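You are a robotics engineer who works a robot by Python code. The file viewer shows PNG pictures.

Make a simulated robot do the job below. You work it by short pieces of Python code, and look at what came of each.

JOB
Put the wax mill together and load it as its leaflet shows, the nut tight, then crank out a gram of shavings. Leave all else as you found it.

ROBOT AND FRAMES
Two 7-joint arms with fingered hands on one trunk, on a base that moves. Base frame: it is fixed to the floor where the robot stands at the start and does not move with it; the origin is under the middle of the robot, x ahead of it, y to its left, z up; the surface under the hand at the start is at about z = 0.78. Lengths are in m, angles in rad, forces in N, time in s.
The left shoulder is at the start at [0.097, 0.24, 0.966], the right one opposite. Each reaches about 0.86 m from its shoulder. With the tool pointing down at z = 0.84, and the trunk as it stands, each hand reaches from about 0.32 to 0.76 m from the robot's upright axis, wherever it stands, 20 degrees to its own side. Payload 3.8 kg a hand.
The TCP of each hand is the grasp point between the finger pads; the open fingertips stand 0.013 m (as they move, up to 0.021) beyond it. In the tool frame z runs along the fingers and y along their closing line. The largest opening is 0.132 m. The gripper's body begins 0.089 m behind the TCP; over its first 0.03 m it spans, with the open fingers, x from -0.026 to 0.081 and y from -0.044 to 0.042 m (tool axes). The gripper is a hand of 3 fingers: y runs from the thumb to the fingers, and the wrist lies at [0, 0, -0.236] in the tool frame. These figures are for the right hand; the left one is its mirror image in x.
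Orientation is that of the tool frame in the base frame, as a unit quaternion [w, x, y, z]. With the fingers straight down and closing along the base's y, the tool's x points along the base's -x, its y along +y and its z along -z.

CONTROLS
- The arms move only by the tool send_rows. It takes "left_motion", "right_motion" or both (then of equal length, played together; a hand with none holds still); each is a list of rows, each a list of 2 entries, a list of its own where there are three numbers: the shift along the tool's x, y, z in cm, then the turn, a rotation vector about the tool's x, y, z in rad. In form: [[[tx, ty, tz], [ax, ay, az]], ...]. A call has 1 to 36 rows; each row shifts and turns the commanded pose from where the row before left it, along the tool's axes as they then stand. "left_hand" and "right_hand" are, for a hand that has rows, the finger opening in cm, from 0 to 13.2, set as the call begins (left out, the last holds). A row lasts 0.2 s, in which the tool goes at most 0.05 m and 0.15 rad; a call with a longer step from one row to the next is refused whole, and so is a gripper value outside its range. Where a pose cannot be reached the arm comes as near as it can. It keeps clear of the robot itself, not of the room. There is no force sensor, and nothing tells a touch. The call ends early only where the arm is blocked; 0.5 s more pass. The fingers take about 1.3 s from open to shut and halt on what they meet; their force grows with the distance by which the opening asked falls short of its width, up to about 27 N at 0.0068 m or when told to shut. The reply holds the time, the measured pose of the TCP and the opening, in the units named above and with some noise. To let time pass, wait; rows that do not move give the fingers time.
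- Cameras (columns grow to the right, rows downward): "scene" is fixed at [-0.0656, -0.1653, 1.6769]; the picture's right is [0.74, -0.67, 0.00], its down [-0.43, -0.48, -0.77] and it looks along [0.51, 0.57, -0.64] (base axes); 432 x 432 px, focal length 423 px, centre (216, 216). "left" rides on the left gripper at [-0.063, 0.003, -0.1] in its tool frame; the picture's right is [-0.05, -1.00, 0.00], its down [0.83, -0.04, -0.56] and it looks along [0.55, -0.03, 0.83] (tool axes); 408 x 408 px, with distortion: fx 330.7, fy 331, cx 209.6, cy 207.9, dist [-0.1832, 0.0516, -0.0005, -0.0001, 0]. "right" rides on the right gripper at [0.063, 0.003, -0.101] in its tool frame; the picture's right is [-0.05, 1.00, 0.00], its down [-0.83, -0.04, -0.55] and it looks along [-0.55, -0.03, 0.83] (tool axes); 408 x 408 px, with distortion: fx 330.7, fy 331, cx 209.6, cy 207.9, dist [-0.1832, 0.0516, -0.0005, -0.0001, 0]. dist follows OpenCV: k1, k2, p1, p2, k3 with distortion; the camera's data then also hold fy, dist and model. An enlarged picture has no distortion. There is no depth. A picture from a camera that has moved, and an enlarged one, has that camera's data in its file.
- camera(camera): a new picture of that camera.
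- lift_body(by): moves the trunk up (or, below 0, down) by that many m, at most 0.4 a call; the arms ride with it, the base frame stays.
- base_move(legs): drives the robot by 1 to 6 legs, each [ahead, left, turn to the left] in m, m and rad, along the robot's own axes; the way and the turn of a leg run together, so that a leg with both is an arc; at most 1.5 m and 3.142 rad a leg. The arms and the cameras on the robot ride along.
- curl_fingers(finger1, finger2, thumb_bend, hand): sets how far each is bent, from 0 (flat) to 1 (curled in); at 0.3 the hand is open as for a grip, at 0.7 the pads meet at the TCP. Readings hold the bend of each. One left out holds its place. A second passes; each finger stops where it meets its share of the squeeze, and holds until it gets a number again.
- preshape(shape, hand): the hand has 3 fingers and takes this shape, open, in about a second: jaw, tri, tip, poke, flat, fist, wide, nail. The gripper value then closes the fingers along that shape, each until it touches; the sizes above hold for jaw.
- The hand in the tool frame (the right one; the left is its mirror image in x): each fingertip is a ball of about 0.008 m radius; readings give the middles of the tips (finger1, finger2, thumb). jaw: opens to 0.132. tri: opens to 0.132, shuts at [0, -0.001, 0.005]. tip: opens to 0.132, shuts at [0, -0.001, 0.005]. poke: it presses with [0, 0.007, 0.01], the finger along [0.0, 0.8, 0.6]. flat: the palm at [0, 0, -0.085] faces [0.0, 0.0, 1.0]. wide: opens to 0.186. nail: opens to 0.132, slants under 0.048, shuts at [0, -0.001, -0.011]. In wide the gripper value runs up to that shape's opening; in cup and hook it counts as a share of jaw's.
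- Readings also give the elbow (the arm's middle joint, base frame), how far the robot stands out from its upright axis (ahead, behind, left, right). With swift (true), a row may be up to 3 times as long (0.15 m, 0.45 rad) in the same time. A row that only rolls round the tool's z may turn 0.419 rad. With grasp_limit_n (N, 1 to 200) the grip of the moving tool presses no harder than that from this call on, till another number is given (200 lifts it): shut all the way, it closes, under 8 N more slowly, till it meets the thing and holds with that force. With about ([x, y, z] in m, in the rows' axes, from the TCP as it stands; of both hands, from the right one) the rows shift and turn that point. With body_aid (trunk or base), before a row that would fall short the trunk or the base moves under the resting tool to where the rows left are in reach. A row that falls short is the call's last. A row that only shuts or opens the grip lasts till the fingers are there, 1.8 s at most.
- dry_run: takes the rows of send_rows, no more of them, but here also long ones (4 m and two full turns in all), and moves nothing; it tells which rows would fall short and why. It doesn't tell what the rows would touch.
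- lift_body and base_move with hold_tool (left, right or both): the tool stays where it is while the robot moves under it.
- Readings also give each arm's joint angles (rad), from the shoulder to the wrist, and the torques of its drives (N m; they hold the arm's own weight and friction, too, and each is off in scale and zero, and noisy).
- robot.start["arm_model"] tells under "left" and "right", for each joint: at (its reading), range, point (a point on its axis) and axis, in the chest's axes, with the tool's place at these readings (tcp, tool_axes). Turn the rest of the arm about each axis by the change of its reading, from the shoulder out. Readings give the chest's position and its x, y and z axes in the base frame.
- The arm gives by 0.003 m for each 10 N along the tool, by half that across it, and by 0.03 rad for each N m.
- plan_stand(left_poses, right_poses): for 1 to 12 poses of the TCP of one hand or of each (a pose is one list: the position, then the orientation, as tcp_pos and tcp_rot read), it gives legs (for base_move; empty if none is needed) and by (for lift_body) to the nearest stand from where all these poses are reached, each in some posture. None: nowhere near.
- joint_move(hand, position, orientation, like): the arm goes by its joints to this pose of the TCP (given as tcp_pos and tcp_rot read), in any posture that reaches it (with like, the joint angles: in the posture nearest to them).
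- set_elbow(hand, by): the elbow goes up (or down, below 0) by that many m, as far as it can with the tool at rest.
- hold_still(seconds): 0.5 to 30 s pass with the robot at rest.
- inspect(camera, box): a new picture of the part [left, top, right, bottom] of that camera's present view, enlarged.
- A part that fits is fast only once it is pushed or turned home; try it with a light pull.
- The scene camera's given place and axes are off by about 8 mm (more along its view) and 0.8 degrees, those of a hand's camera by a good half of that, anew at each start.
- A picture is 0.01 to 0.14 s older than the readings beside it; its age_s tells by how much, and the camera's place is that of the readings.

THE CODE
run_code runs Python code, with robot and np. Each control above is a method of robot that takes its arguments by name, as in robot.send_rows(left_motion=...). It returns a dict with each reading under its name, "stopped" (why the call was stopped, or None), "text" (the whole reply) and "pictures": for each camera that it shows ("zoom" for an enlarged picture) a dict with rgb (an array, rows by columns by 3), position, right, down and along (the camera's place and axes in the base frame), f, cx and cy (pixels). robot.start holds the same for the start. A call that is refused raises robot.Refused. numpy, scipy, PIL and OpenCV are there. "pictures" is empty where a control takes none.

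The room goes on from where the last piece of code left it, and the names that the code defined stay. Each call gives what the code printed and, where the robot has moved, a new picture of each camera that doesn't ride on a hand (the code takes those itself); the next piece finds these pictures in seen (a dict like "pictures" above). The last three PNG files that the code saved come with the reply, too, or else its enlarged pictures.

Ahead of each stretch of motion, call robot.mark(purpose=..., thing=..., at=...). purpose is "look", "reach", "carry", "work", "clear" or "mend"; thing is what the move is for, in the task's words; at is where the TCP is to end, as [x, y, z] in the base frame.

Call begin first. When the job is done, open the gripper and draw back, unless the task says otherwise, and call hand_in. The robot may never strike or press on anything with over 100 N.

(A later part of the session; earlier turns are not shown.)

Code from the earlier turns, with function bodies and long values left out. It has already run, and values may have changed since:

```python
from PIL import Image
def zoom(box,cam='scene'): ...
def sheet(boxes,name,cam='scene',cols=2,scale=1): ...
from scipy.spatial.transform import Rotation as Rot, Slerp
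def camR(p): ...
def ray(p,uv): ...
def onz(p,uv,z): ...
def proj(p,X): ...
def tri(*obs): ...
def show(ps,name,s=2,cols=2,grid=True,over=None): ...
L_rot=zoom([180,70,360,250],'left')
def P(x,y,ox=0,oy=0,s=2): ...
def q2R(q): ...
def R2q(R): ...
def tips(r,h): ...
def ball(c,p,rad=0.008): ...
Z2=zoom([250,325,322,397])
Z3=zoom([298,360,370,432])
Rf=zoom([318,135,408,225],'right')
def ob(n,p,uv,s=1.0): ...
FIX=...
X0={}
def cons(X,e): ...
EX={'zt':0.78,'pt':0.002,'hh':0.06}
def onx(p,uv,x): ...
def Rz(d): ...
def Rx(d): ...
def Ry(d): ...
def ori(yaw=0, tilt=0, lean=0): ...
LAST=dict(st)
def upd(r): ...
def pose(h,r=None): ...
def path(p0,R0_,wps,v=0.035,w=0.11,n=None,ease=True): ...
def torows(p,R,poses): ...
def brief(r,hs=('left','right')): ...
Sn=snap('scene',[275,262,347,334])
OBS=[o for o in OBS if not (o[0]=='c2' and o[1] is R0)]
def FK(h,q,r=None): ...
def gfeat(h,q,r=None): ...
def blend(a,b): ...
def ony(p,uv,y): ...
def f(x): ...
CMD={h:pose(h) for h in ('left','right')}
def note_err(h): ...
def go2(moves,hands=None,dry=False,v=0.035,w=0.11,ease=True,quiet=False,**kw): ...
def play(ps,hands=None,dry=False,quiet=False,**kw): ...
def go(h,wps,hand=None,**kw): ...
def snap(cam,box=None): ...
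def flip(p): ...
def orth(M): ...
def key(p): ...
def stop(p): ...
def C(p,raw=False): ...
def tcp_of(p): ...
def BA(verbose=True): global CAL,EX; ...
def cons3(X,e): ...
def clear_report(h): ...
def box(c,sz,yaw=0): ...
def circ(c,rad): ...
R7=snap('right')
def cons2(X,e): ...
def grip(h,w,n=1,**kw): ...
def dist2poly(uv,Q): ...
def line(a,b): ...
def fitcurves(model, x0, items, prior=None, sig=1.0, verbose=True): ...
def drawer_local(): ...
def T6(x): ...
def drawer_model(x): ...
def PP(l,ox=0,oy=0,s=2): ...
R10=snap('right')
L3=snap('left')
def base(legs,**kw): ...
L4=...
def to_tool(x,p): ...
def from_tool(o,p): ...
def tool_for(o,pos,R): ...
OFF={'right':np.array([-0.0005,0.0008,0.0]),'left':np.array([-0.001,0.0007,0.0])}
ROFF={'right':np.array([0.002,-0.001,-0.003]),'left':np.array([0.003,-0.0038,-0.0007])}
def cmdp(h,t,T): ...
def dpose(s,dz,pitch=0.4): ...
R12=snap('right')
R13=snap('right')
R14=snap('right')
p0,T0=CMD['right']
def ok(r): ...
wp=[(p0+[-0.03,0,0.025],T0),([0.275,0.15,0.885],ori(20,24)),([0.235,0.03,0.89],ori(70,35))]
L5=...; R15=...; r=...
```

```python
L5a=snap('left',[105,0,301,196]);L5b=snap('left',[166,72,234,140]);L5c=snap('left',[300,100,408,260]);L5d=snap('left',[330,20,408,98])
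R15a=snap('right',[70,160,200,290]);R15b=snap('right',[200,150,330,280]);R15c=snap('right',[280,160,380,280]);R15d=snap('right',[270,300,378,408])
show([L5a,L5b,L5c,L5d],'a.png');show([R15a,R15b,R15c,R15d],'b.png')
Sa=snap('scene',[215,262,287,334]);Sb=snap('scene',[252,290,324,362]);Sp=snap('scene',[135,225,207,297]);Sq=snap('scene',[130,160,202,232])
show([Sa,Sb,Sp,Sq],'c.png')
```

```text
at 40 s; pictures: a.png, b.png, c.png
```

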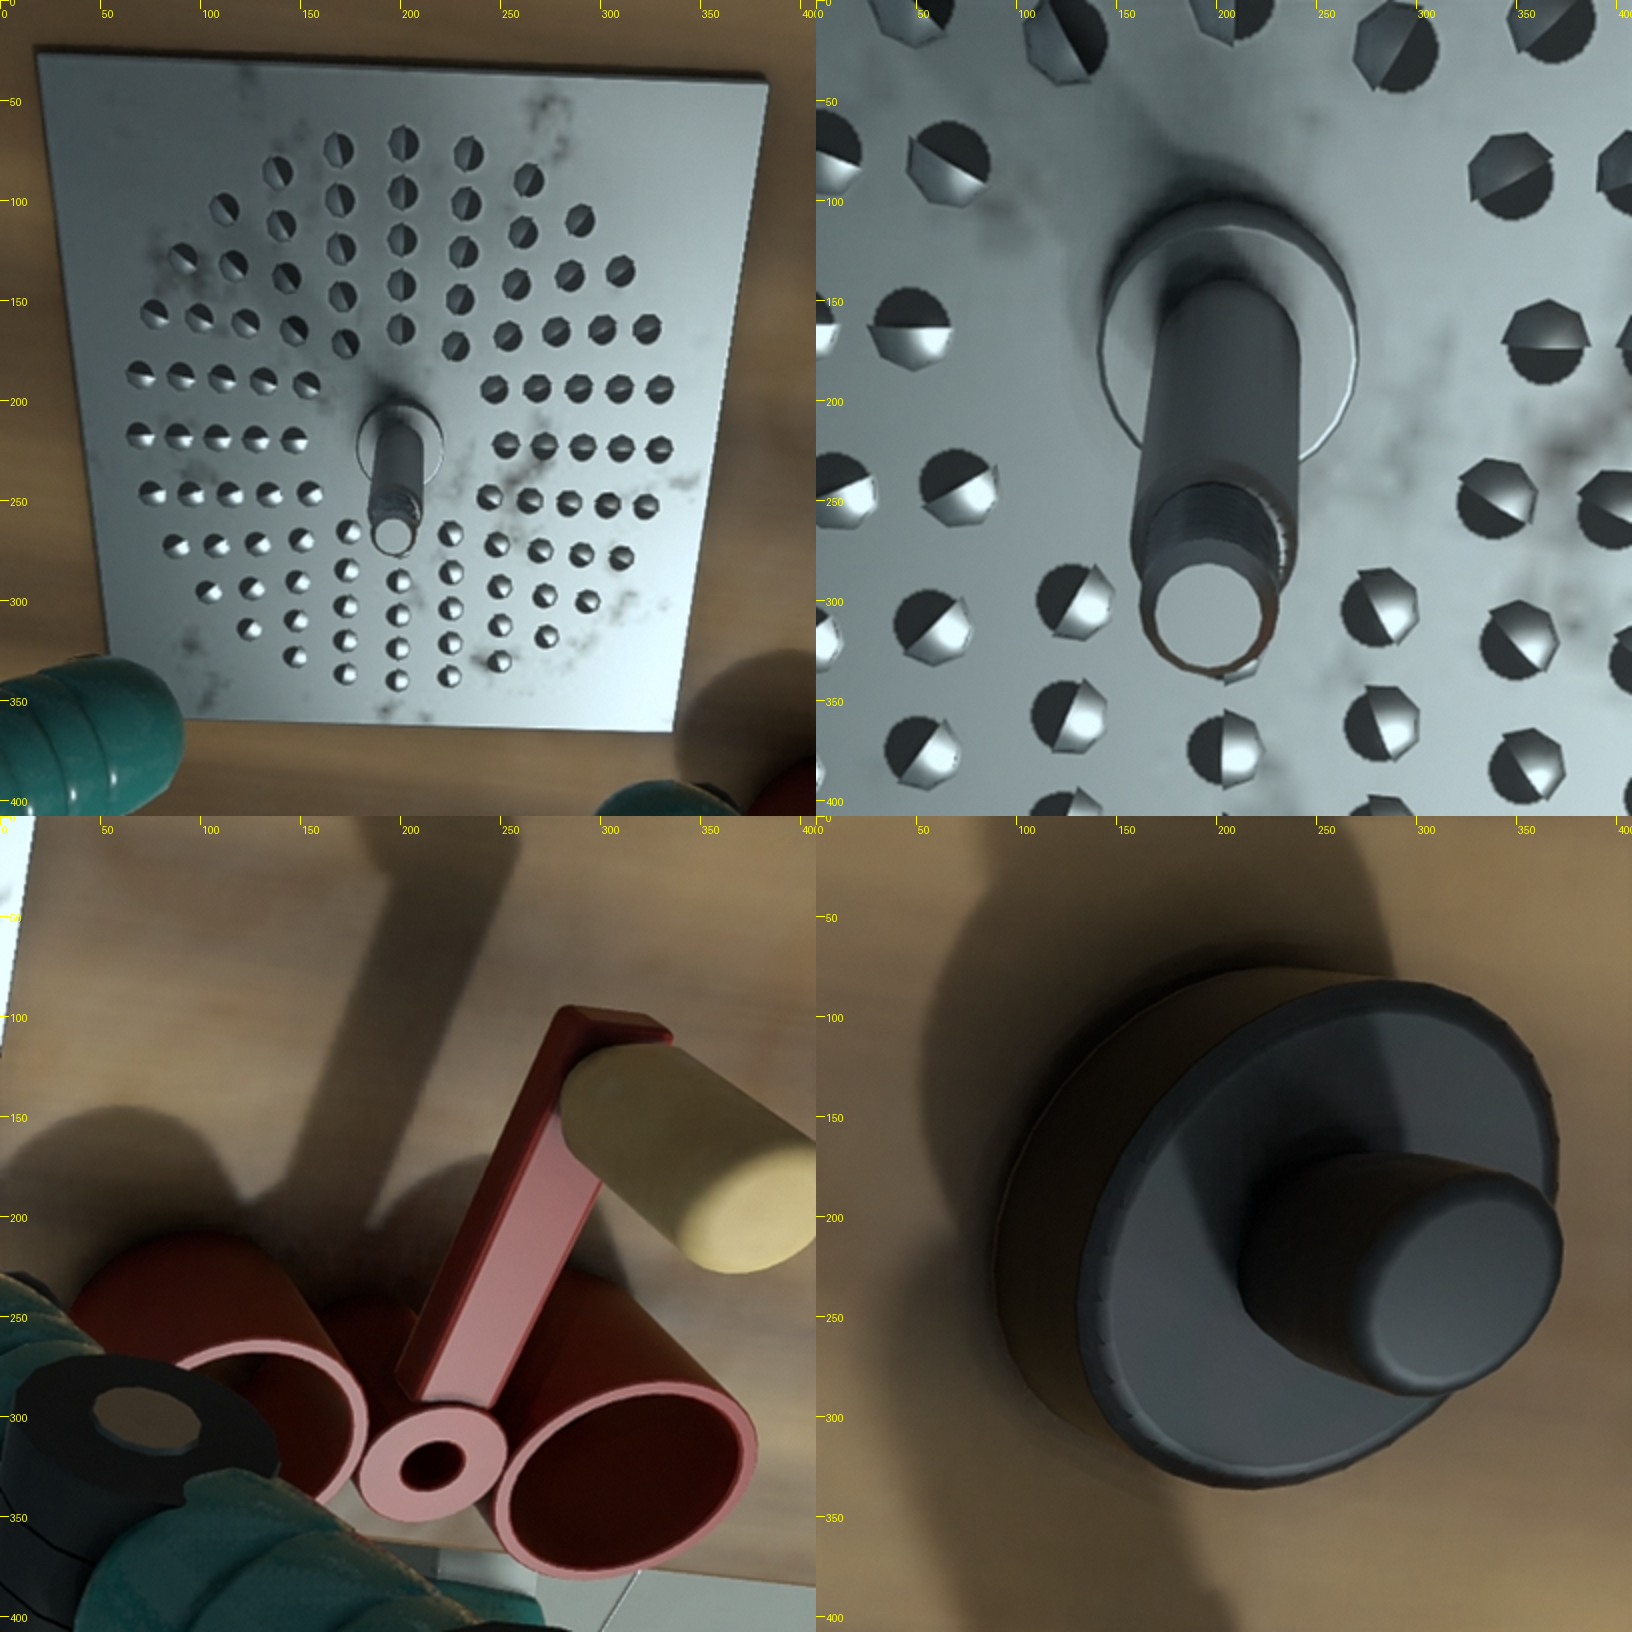

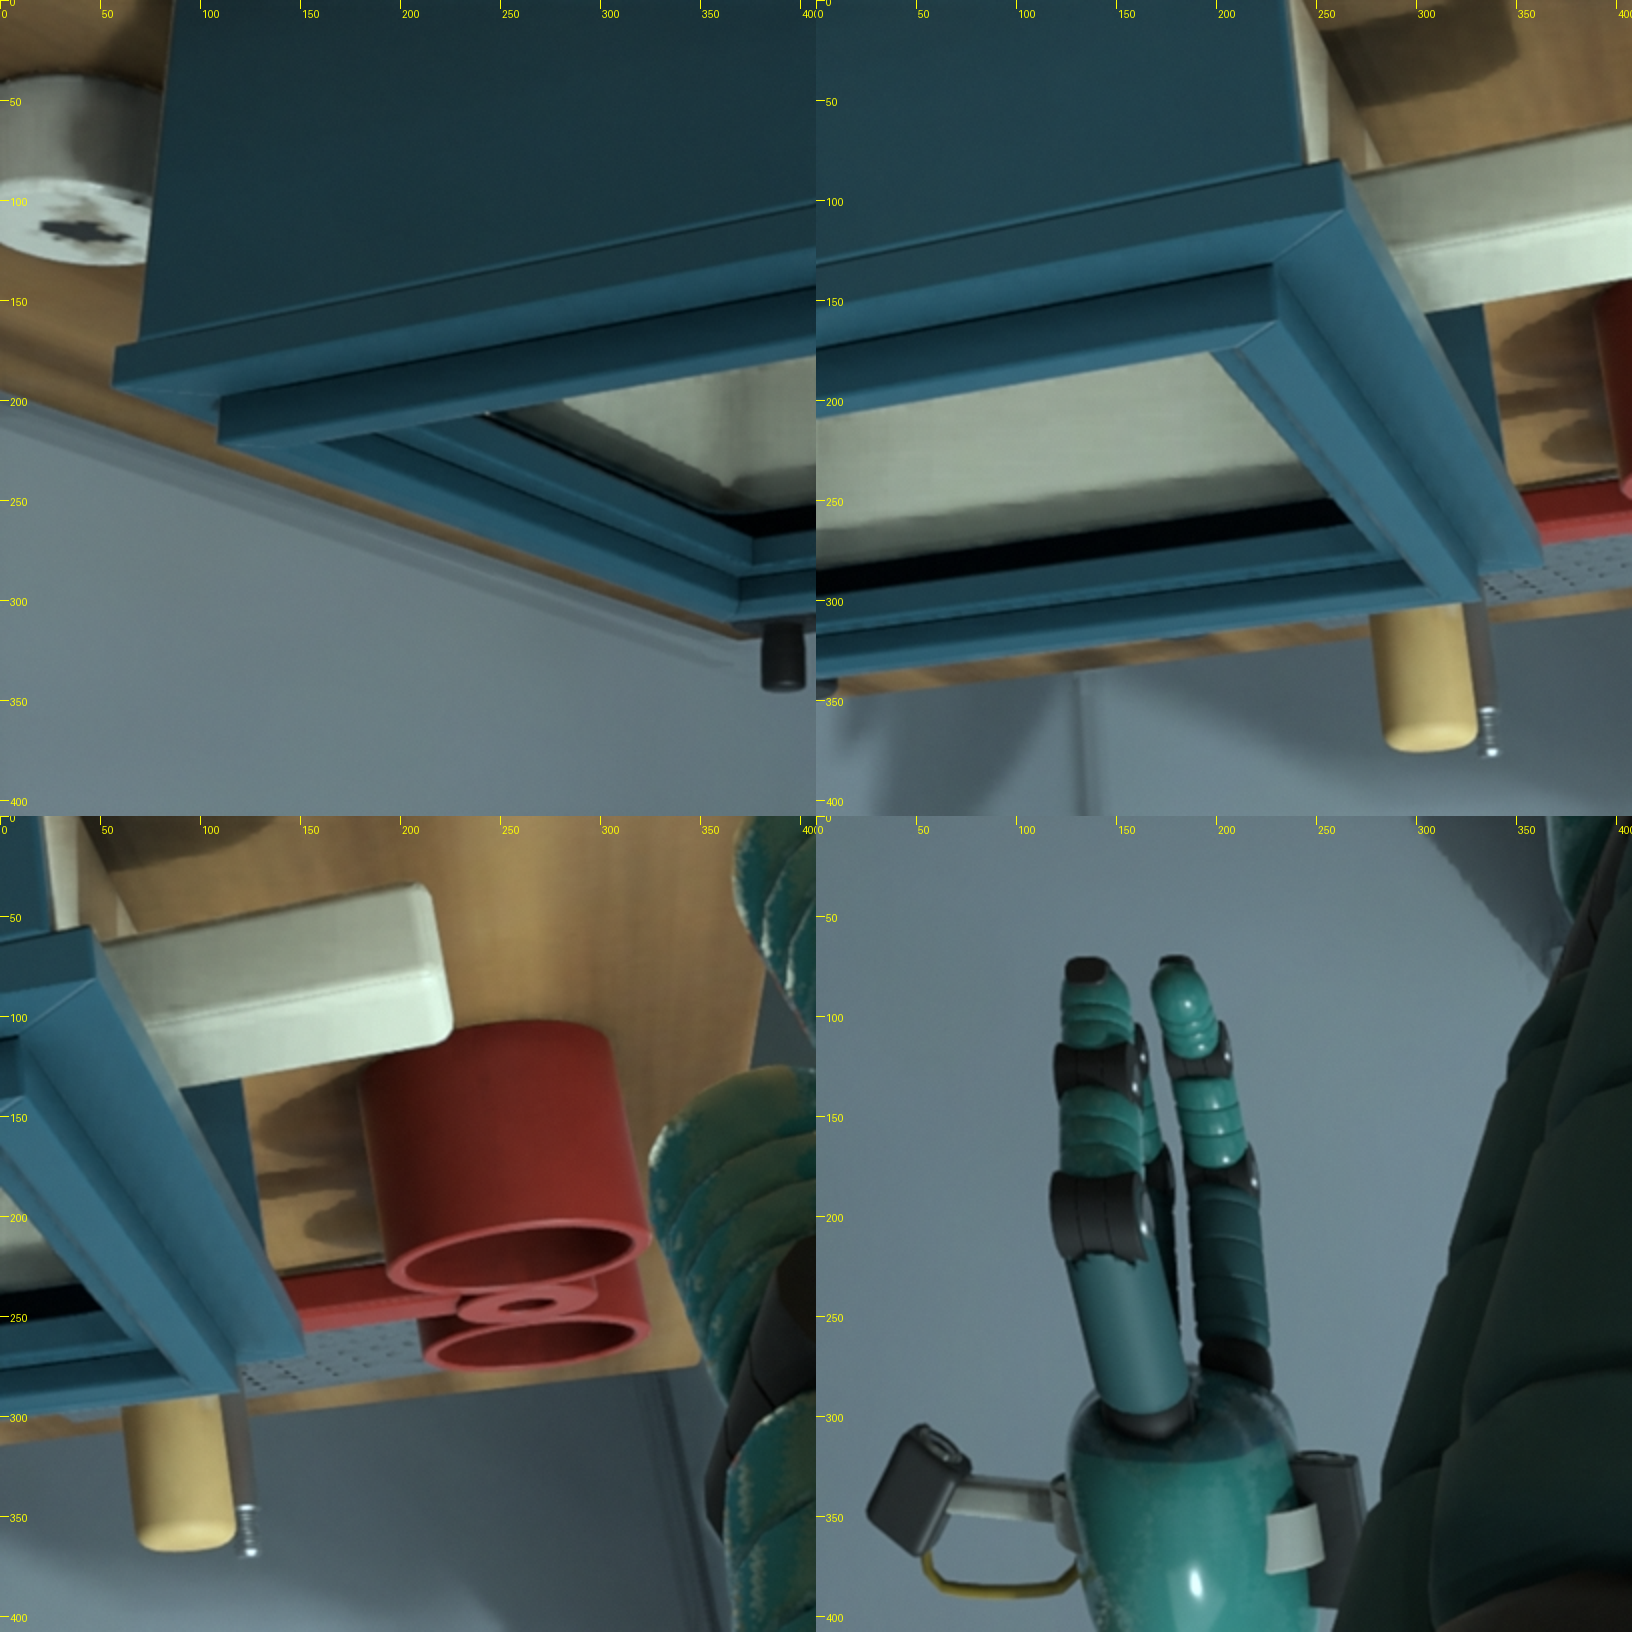

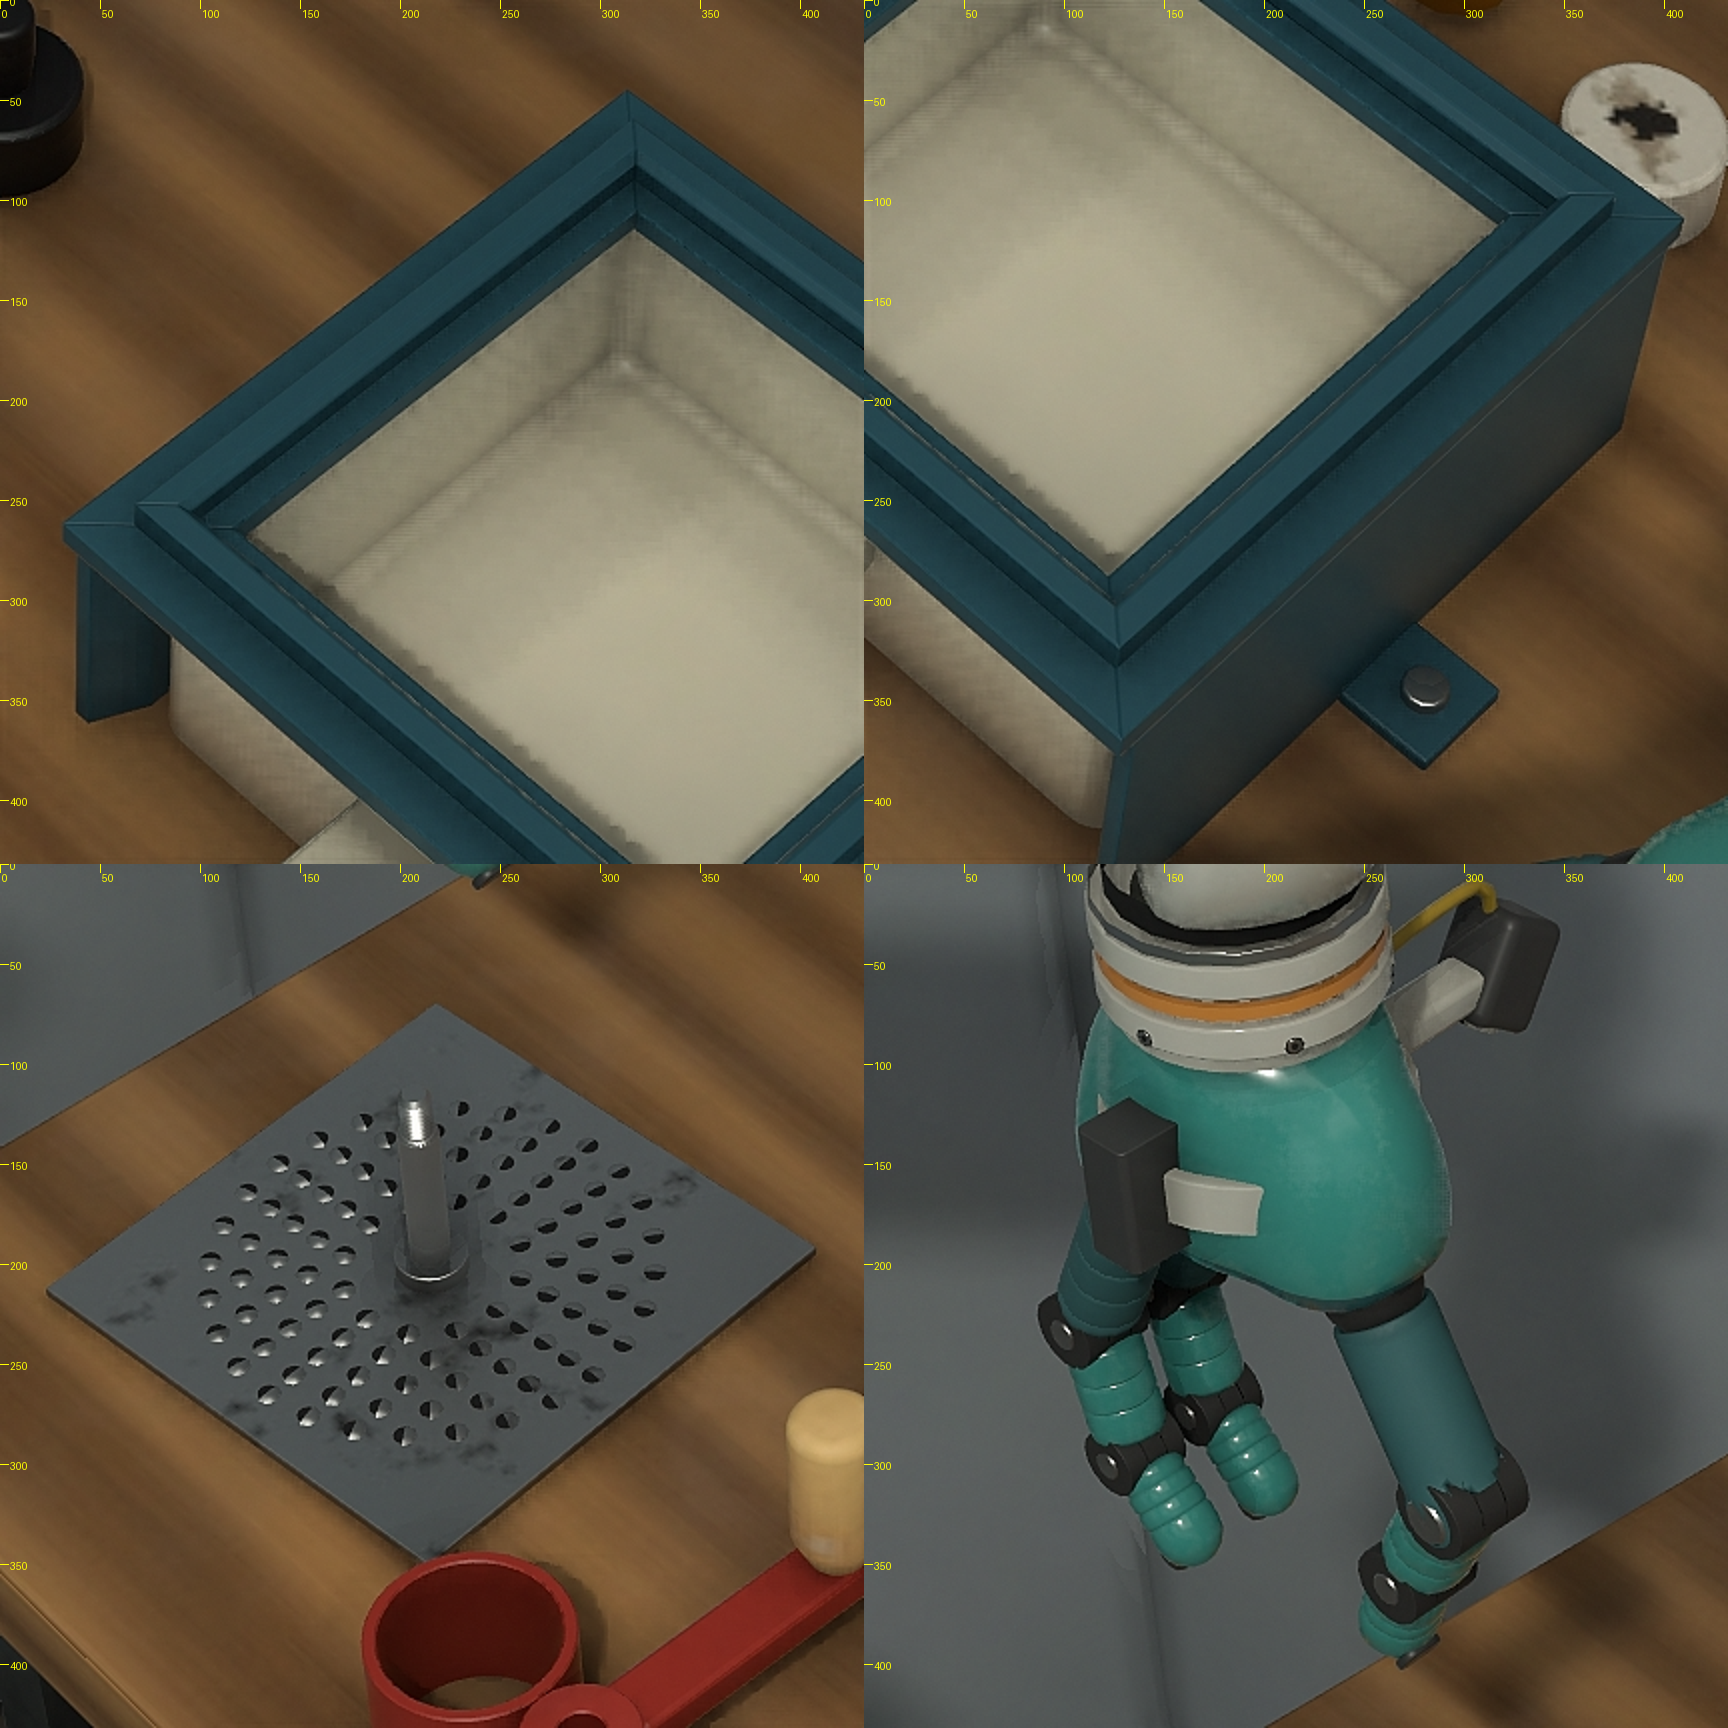

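```python
OBS=[o for o in OBS if not (o[0]=='hfootR' and o[1] is Z2) and not(o[0]=='nut0' and o[1] is R7) and not (o[0]=='c2' and o[1] is Z3) and not (o[0]=='htopR' and o[1] is Rf)]
for n,p,q,ox,oy in [('roFL',Sa,(135,504),0,0),('roBL',Sa,(633,121),0,0),('roBR',Sb,(1613,195),864,0),('roFR',Sb,(1119,648),864,0),
  ('riFL',Sa,(181,506),0,0),('riBL',Sa,(636,166),0,0),('riBR',Sb,(1566,195),864,0),('riFR',Sb,(1115,607),864,0),
  ('htopL',Sa,(63,522),0,0),('htopBL',Sa,(627,90),0,0),('htopBR',Sb,(1684,218),864,0),('htopR',Sb,(1120,738),864,0),
  ('htopBR',R15a,(112,387),0,0),('roBR',R15a,(217,443),0,0),('riBL',R15a,(738,612),0,0),
  ('htopR',R15b,(1344,210),816,0),('htopL',R15b,(1543,568),816,0),('roFR',R15b,(1279,317),816,0),('riFR',R15b,(1240,347),816,0),('roFL',R15b,(1481,595),816,0),('riFL',R15b,(1438,594),816,0),
  ('hfootR',R15,(539,201),0,0),('hfootBR',R15,(194,303),0,0),('screwR',R15,(330,248),0,0),('c1',R15,(43,77),0,0),
  ('post0',R15c,(251,1557),0,816),('hub0',R15c,(527,1304),0,816),('cupR0',R15c,(520,1255),0,816),('knob0',R15c,(187,1541),0,816),
  ('pl_fl',L5a,(37,55),0,0),('pl_fr',L5a,(769,84),0,0),('pl_nr',L5a,(672,732),0,0),('post0',L5b,(1207,615),816,0),
  ('hub0',L5c,(433,1465),0,816),('cupR0',L5c,(627,1480),0,816),('w1',L5d,(1461,1290),816,816),
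  ('pl_fl',Sp,(435,1003),0,864),('pl_fr',Sp,(816,1249),0,864),('pl_nl',Sp,(46,1291),0,864),
  ('pl_fl',L3,(97,5),0,0),('pl_fr',L3,(451,4),0,0),('pl_nr',L3,(436,329),0,0),('pl_nl',L3,(146,325),0,0),('post0',L3,(244,218),0,0),('w1',L3,(659,93),0,0),('knob0',L3,(720,326),0,0),
  ('tcorner',L4,(145,139),0,0),('hfootR',R10,(1155,204),816,0),('hfootL',R10,(1597,192),816,0),('hfootR',R14,(102,337),0,0),('hfootL',R14,(741,298),0,0),('htopR',R12,(236,724),0,0),('htopL',R12,(645,700),0,0),('roFR',R12,(266,745),0,0),('roFL',R12,(620,723),0,0)]:
    ob(n,p,P(*q,ox,oy),2.0 if n in('knob0','w1') else 1.0 if p['f']>400 else 0.6)
tl=tips(LAST,'left')-pose('left')[0]+tcp_of(L5)[0]
FIX.update({'lf1b':tl[0],'lf2b':tl[1]})
ob('lf1b',Sq,P(1268,1486,864,864),3);ob('lf2b',Sq,P(1191,1535,864,864),3);ob('lf2b',R15d,P(1178,990,816,816),2.5)
EX.update({'hr':0.006,'wo':0.146,'wi':0.134})
def cons4(X,e):
    a,b,c,d=[X[n] for n in ('htopR','htopL','htopBL','htopBR')]; C0=(a+b+c+d)/4; u=(c+d-a-b)[:2];u=u/np.linalg.norm(u);v=np.array([-u[1],u[0]]);r=[]
    for t,w in (('ro',e['wo']),('ri',e['wi'])):
        for n,su,sv in (('FL',-1,1),('BL',1,1),('BR',1,-1),('FR',-1,-1)):
            r+=list((X[t+n]-np.r_[C0[:2]+w/2*(su*u+sv*v),C0[2]+e['hr']])/0.0002)
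    return r
CONS=[cons,cons2,cons3,cons4]
sd=BA()
for n in ('pl_fl','pl_fr','pl_nl','pl_nr','post0','hub0','cupL0','cupR0','knob0','w1','nut0','s1','s2','htopL','htopR','htopBL','htopBR'): print(n,X0[n],sd[n])
zt=EX['zt']
HC=(X0['htopL']+X0['htopR']+X0['htopBL']+X0['htopBR'])/4; HY=np.degrees(np.arctan2(*(X0['htopBL']+X0['htopBR']-X0['htopL']-X0['htopR'])[[1,0]])); print(HC,HY)
PY=np.degrees(np.arctan2(*(X0['pl_fl']+X0['pl_fr']-X0['pl_nl']-X0['pl_nr'])[[1,0]]));print('plate',PY,np.linalg.norm(X0['pl_fl']-X0['pl_fr']))
q=C(L5b)
def wid(q,a,b,z): return np.linalg.norm(onz(q,a,z)-onz(q,b,z))
print('shaft',wid(q,P(1131,545,816),P(1298,549,816),X0['post0'][2]-0.013),'thread',wid(q,P(1139,606,816),P(1279,609,816),X0['post0'][2]-0.001),'top',wid(q,P(1154,614,816),P(1262,616,816),X0['post0'][2]),'collar',wid(q,P(1098,345,816),P(1358,351,816),zt+0.005))
print('hub hole',wid(C(L_rot),P(1229,603,864),P(1292,603,864),X0['hub0'][2]),'hub',wid(C(L_rot),P(1189,603,864),P(1331,600,864),X0['hub0'][2]),'cup in',wid(C(L_rot),P(955,596,864),P(1173,596,864),X0['cupL0'][2]),'cup out',wid(C(L_rot),P(940,596,864),P(1187,596,864),X0['cupL0'][2]))
print('nut',wid(C(Sn),P(253,275),P(380,275),X0['nut0'][2]),'hole',wid(C(Sn),P(299,272),P(341,272),X0['nut0'][2]),'slug',wid(C(Sn),P(421,462),P(591,470),X0['s2'][2]))
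print('handle end',onz(C(R15c),P(438,978,0,816),0.8265),'left tcp',tcp_of(L5)[0],CMD['left'][0],Rot.from_matrix(tcp_of(L5)[1]@CMD['left'][1].T).as_rotvec())
```

```text
cost 97.26652814082695 547 264
scene [-0.0174 -0.0126 -0.0039  0.0063  0.0017 -0.0138] sd [0.0022 0.0021 0.0015 0.0023 0.0025 0.0013]
left [ 0.0032  0.0105 -0.0025  0.0041 -0.003  -0.0061] sd [0.0038 0.0031 0.0022 0.0013 0.0013 0.0009]
right [-0.0149  0.0017 -0.0012 -0.0004 -0.0053 -0.0064] sd [0.0014 0.0017 0.0013 0.0005 0.0008 0.0006]
{'zt': (0.7807, 0.0009), 'pt': (0.0023, 0.0006), 'hh': (0.0678, 0.0004), 'hr': (0.0066, 0.0002), 'wo': (0.1489, 0.0004), 'wi': (0.1359, 0.0004)}
  bad riBL ('scene', np.float64(-0.0656), np.float64(-0.1653), np.float64(1.6769)) [-0.1223 -5.0638]
pl_fl [0.446  0.6196 0.783 ] [0.0009 0.0011 0.0011]
pl_fr [0.4631 0.4894 0.783 ] [0.0007 0.0009 0.0011]
pl_nl [0.3157 0.6024 0.783 ] [0.0008 0.0011 0.001 ]
pl_nr [0.3329 0.4722 0.783 ] [0.0007 0.0009 0.0011]
post0 [0.3895 0.5459 0.8421] [0.0007 0.001  0.001 ]
hub0 [0.3133 0.3867 0.8204] [0.0006 0.0008 0.0009]
cupL0 [0.312  0.4237 0.8197] [0.0007 0.0008 0.0009]
cupR0 [0.315  0.3493 0.8197] [0.0006 0.0007 0.0009]
knob0 [0.387  0.3898 0.8617] [0.0007 0.0009 0.0011]
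w1 [0.449  0.4199 0.8247] [0.0007 0.0009 0.0013]
nut0 [0.5874 0.2246 0.7968] [0.0009 0.0009 0.0012]
s1 [0.5774 0.3951 0.8009] [0.0011 0.0013 0.0012]
s2 [0.5731 0.1619 0.8009] [0.0008 0.0009 0.0011]
htopL [0.3523 0.2897 0.8485] [0.0005 0.0005 0.0009]
htopR [0.3569 0.1202 0.8485] [0.0004 0.0004 0.0009]
htopBL [0.5213 0.2942 0.8486] [0.0006 0.0005 0.0009]
htopBR [0.526  0.1247 0.8486] [0.0005 0.0004 0.0009]
[0.4391 0.2072 0.8485] 1.5348176401456903
plate 7.549613398914381 0.13133650061309446
shaft 0.009883775199336671 thread 0.007902288270289696 top 0.00607332484945579 collar 0.017911842878358748
hub hole 0.011867576540098656 hub 0.026666108364893616 cup in 0.04096498656691777 cup out 0.04641420370003487
nut 0.02838127608709225 hole 0.009391193322672863 slug 0.036164534880360456
handle end [0.3242 0.1888 0.8265] left tcp [0.3904 0.5447 0.9441] [0.3918 0.5441 0.945 ] [ 0.0027 -0.0042 -0.0012]
at 40 s; pictures: none, as the robot has not moved
```

```python
OFF['left']=np.array([-0.0014,0.0007,-0.0006]);ROFF['left']=np.array([0.003,-0.004,-0.001])
T=ori(6,0); tp=np.r_[X0['post0'][:2],0.8225]-0.0038*T[:,1]
robot.mark(purpose='reach',thing='grater plate',at=tp.tolist())
r=go('left',[cmdp('left',tp,T)],hand=3.0,v=0.03)
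L6=snap('left');L6a=snap('left',[140,130,280,270]);Sp2=snap('scene',[135,215,207,287])
show([C(L6),C(L6a),Sp2],'a.png',cols=3,s=1.6,over=[circ(np.r_[X0['post0'][:2],z],rr) for z,rr in ((X0['post0'][2],0.003),(0.786,0.009))])
```

```text
t 41.4 stopped None
  left [0.3905 0.5429 0.8217] z [ 0.0039  0.0022 -1.    ] x [-0.9946 -0.1038 -0.0041] w 0.0304 el [0.1495, 0.6953, 1.1552] 
    q [0.504, 2.246, 0.04, 2.136, -1.065, 1.192, -0.808] tau [6.9, 7.67, 4.75, -3.64, -0.07, -0.07, 0.06]
    err [-0.0008  0.0015 -0.0014  0.0052 -0.0079 -0.0017] tau resid [ 0.2 -0.9 -0.4 -0.7 -0.1 -0.1  0.1]
at 41 s; pictures: scene
```

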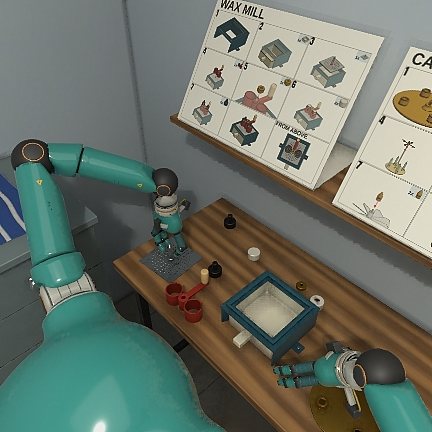

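View /workdir/runs/start0/a.png

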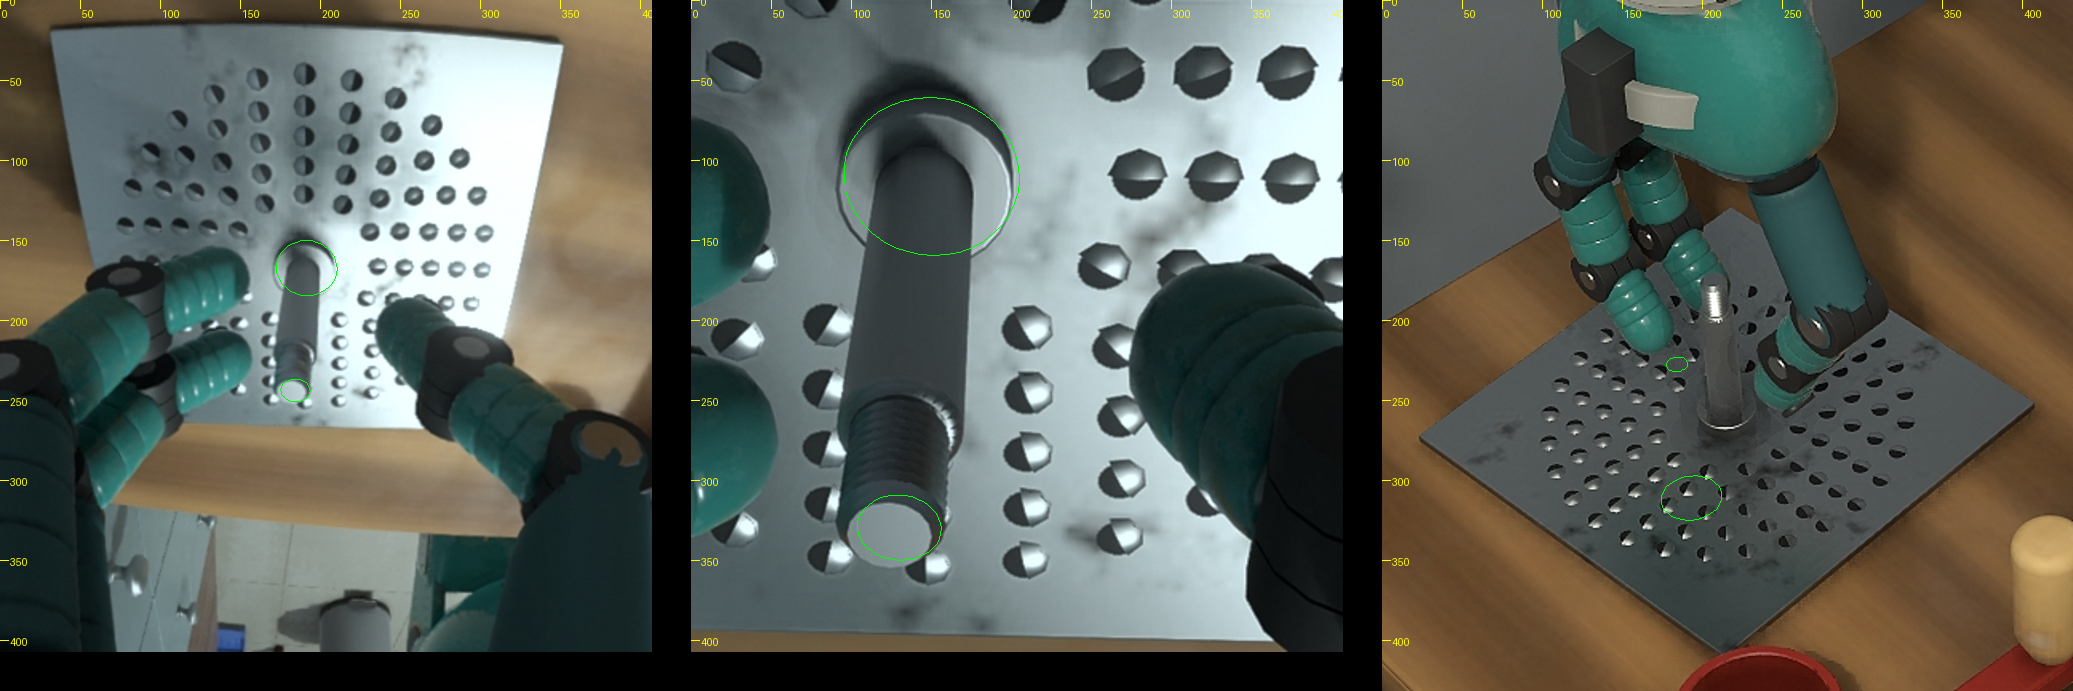

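```python
r=grip('left',0.0,grasp_limit_n=12)
print(LAST['left_fingertips'],LAST['left_bend'])
L7=snap('left');Sp3=snap('scene',[135,215,207,287])
show([L7,Sp3],'a.png')
```

```text
t 43.1 stopped None
  left [0.3905 0.5427 0.822 ] z [ 0.0039  0.0022 -1.    ] x [-0.9946 -0.1038 -0.0041] w 0.0001 el [0.1495, 0.6953, 1.1552] 
    q [0.508, 2.244, 0.04, 2.138, -1.065, 1.192, -0.808] tau [5.82, 8.81, 5.08, -4.13, -0.09, 0.04, -0.02]
    err [-0.0008  0.0013 -0.0011  0.0052 -0.0079 -0.0017] tau resid [-0.8  0.2 -0.  -1.2 -0.1  0.  -0. ]
[[-0.013, 0.0028, 0.0053], [0.012, 0.0041, 0.0051], [-0.0002, -0.0067, 0.0038]] [0.72, 0.72, 0.7]
at 43 s; pictures: scene, a.png
```

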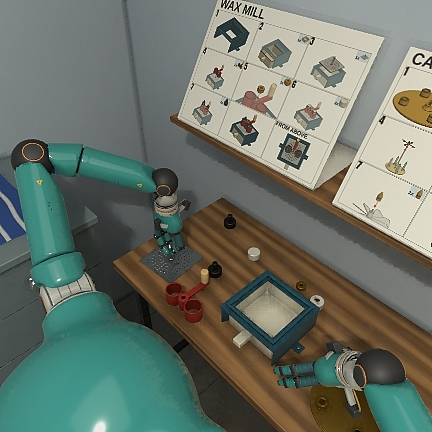

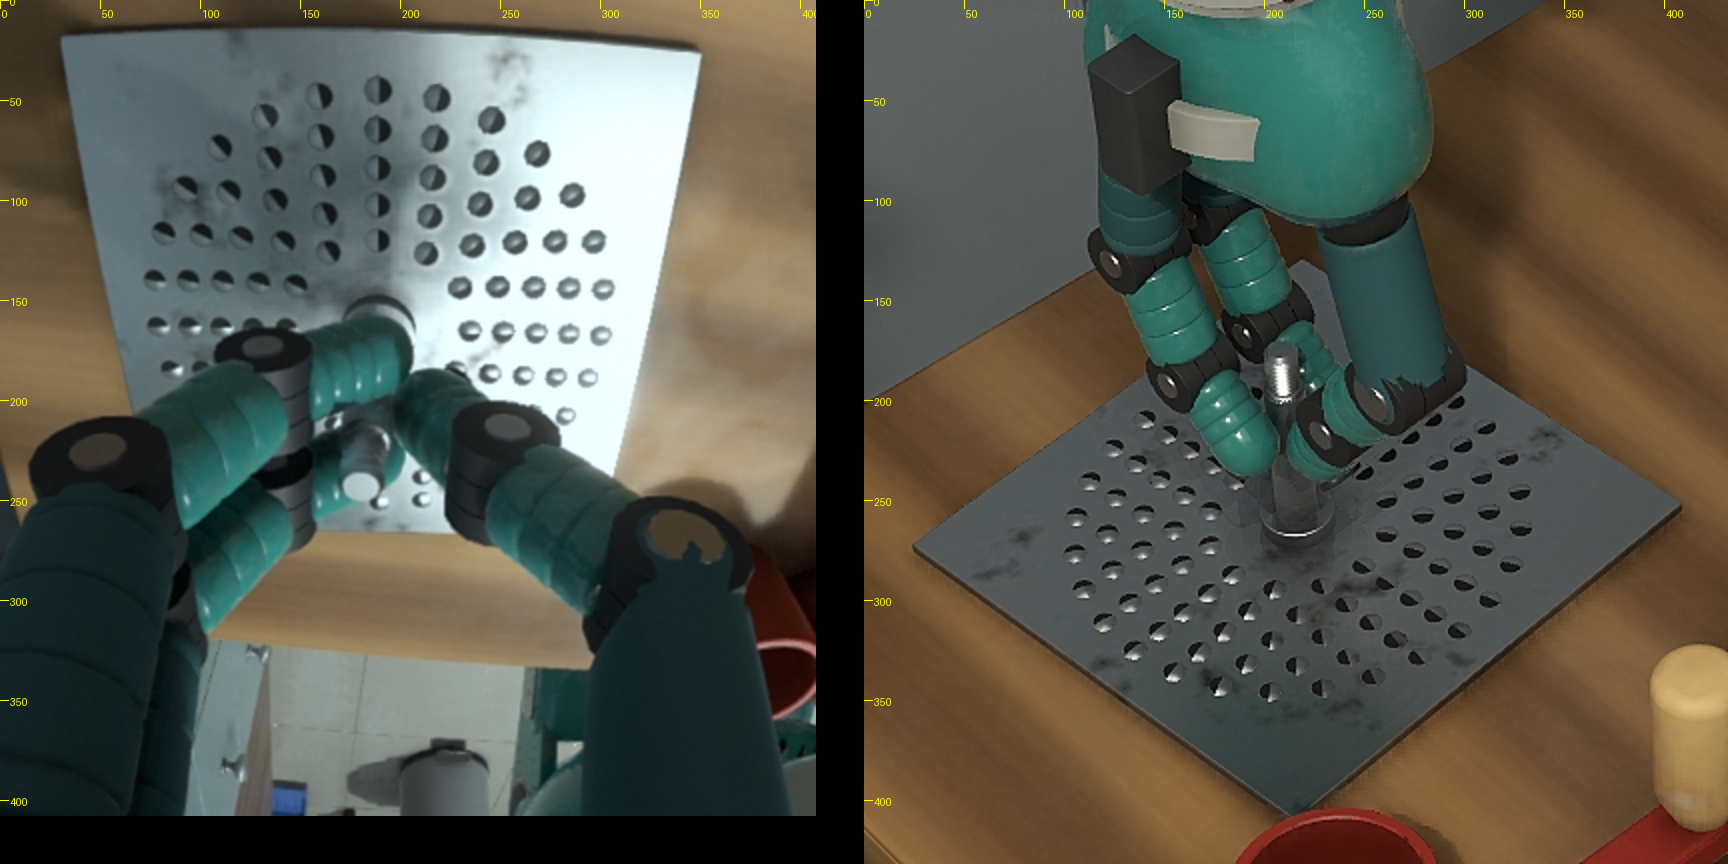

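```python
robot.mark(purpose='carry',thing='grater plate',at=[0.439,0.205,0.89])
p0,T0=CMD['left']
r=play({'left':[(p0+[0,0,z],T0) for z in (0.003,0.009,0.016)]})
print(LAST['left_fingertips'],LAST['left_bend'])
L8=snap('left');Sp4=snap('scene',[135,215,207,287])
show([L8,Sp4],'a.png')
```

```text
t 44.2 stopped None
  left [0.3907 0.5428 0.8389] z [ 0.0039  0.0022 -1.    ] x [-0.9946 -0.1038 -0.0041] w 0.0001 el [0.1481, 0.6899, 1.1576] 
    q [0.557, 2.255, 0.03, 2.122, -1.031, 1.229, -0.826] tau [5.94, 8.83, 5.18, -4.08, -0.01, -0.14, -0.03]
    err [-0.0006  0.0014 -0.0002  0.0052 -0.0079 -0.0017] tau resid [-0.6  0.1  0.1 -1.  -0.  -0.1 -0. ]
[[-0.0115, 0.0013, 0.0039], [0.012, 0.0022, 0.0042], [0.0004, -0.0059, 0.0037]] [0.73, 0.72, 0.7]
at 44 s; pictures: scene, a.png
```

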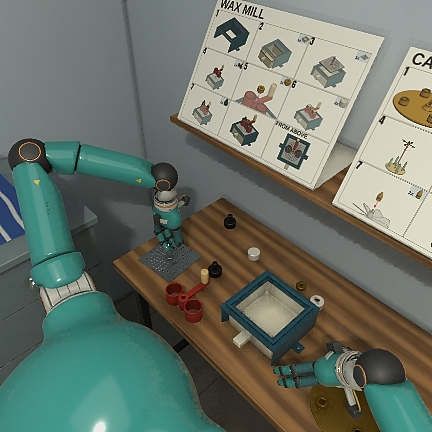

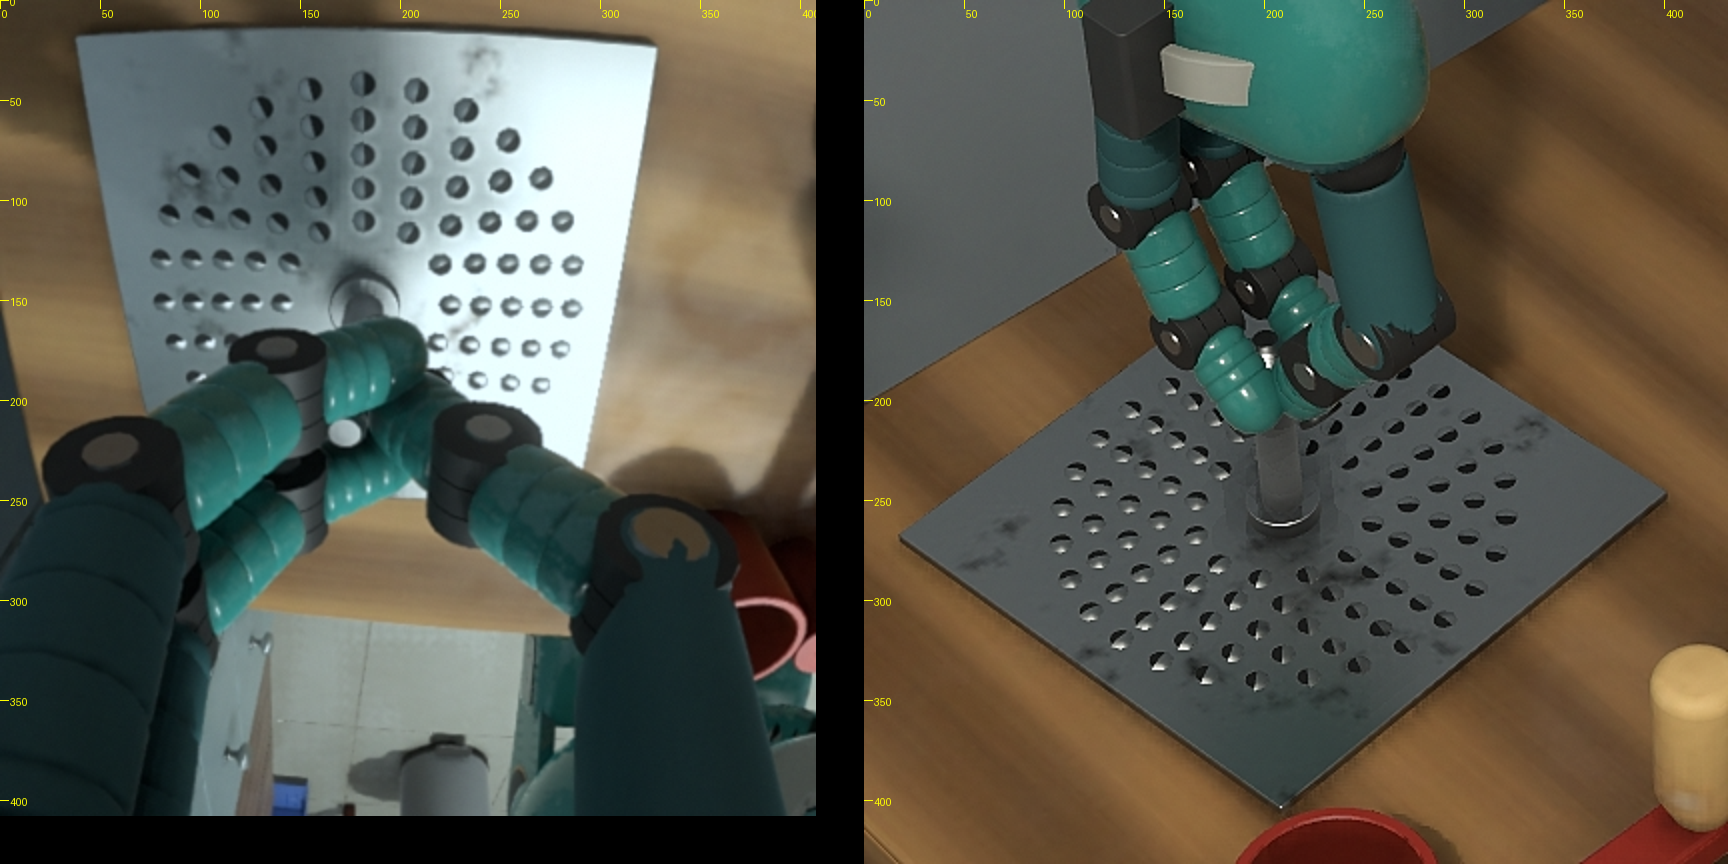

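```python
PW=0.1313
def plate_local():
    w=PW/2;t=0.0022
    return {'F':line([w,-w,t],[w,w,t]),'N':line([-w,-w,t],[-w,w,t]),'L':line([-w,w,t],[w,w,t]),'R':line([-w,-w,t],[w,-w,t]),
      'fl':np.array([[w,w,t]]),'fr':np.array([[w,-w,t]]),'nl':np.array([[-w,w,t]]),'nr':np.array([[-w,-w,t]]),'top':np.array([[0,0,0.0613]]),'topc':circ([0,0,0.0613],0.003),'collar':circ([0,0,0.0058],0.009)}
def plate_model(x):
    t,R=T6(x); return {k:v@R.T+t for k,v in plate_local().items()}
robot.mark(purpose='mend',thing='grater plate',at=[0.384,0.55,0.8225])
r=grip('left',3.0,grasp_limit_n=200)
L9=snap('left');Sp5=snap('scene',[135,215,207,287])
show([L9,Sp5],'a.png')
```

```text
t 45.4 stopped None
  left [0.3909 0.5428 0.8389] z [ 0.0039  0.0022 -1.    ] x [-0.9946 -0.1038 -0.0041] w 0.0306 el [0.1481, 0.6899, 1.1576] 
    q [0.555, 2.255, 0.03, 2.122, -1.031, 1.229, -0.826] tau [5.98, 7.89, 4.78, -3.77, -0.02, -0.04, 0.04]
    err [-0.0004  0.0014 -0.0002  0.0052 -0.0079 -0.0017] tau resid [-0.6 -0.8 -0.3 -0.6 -0.  -0.   0. ]
at 45 s; pictures: scene, a.png
```

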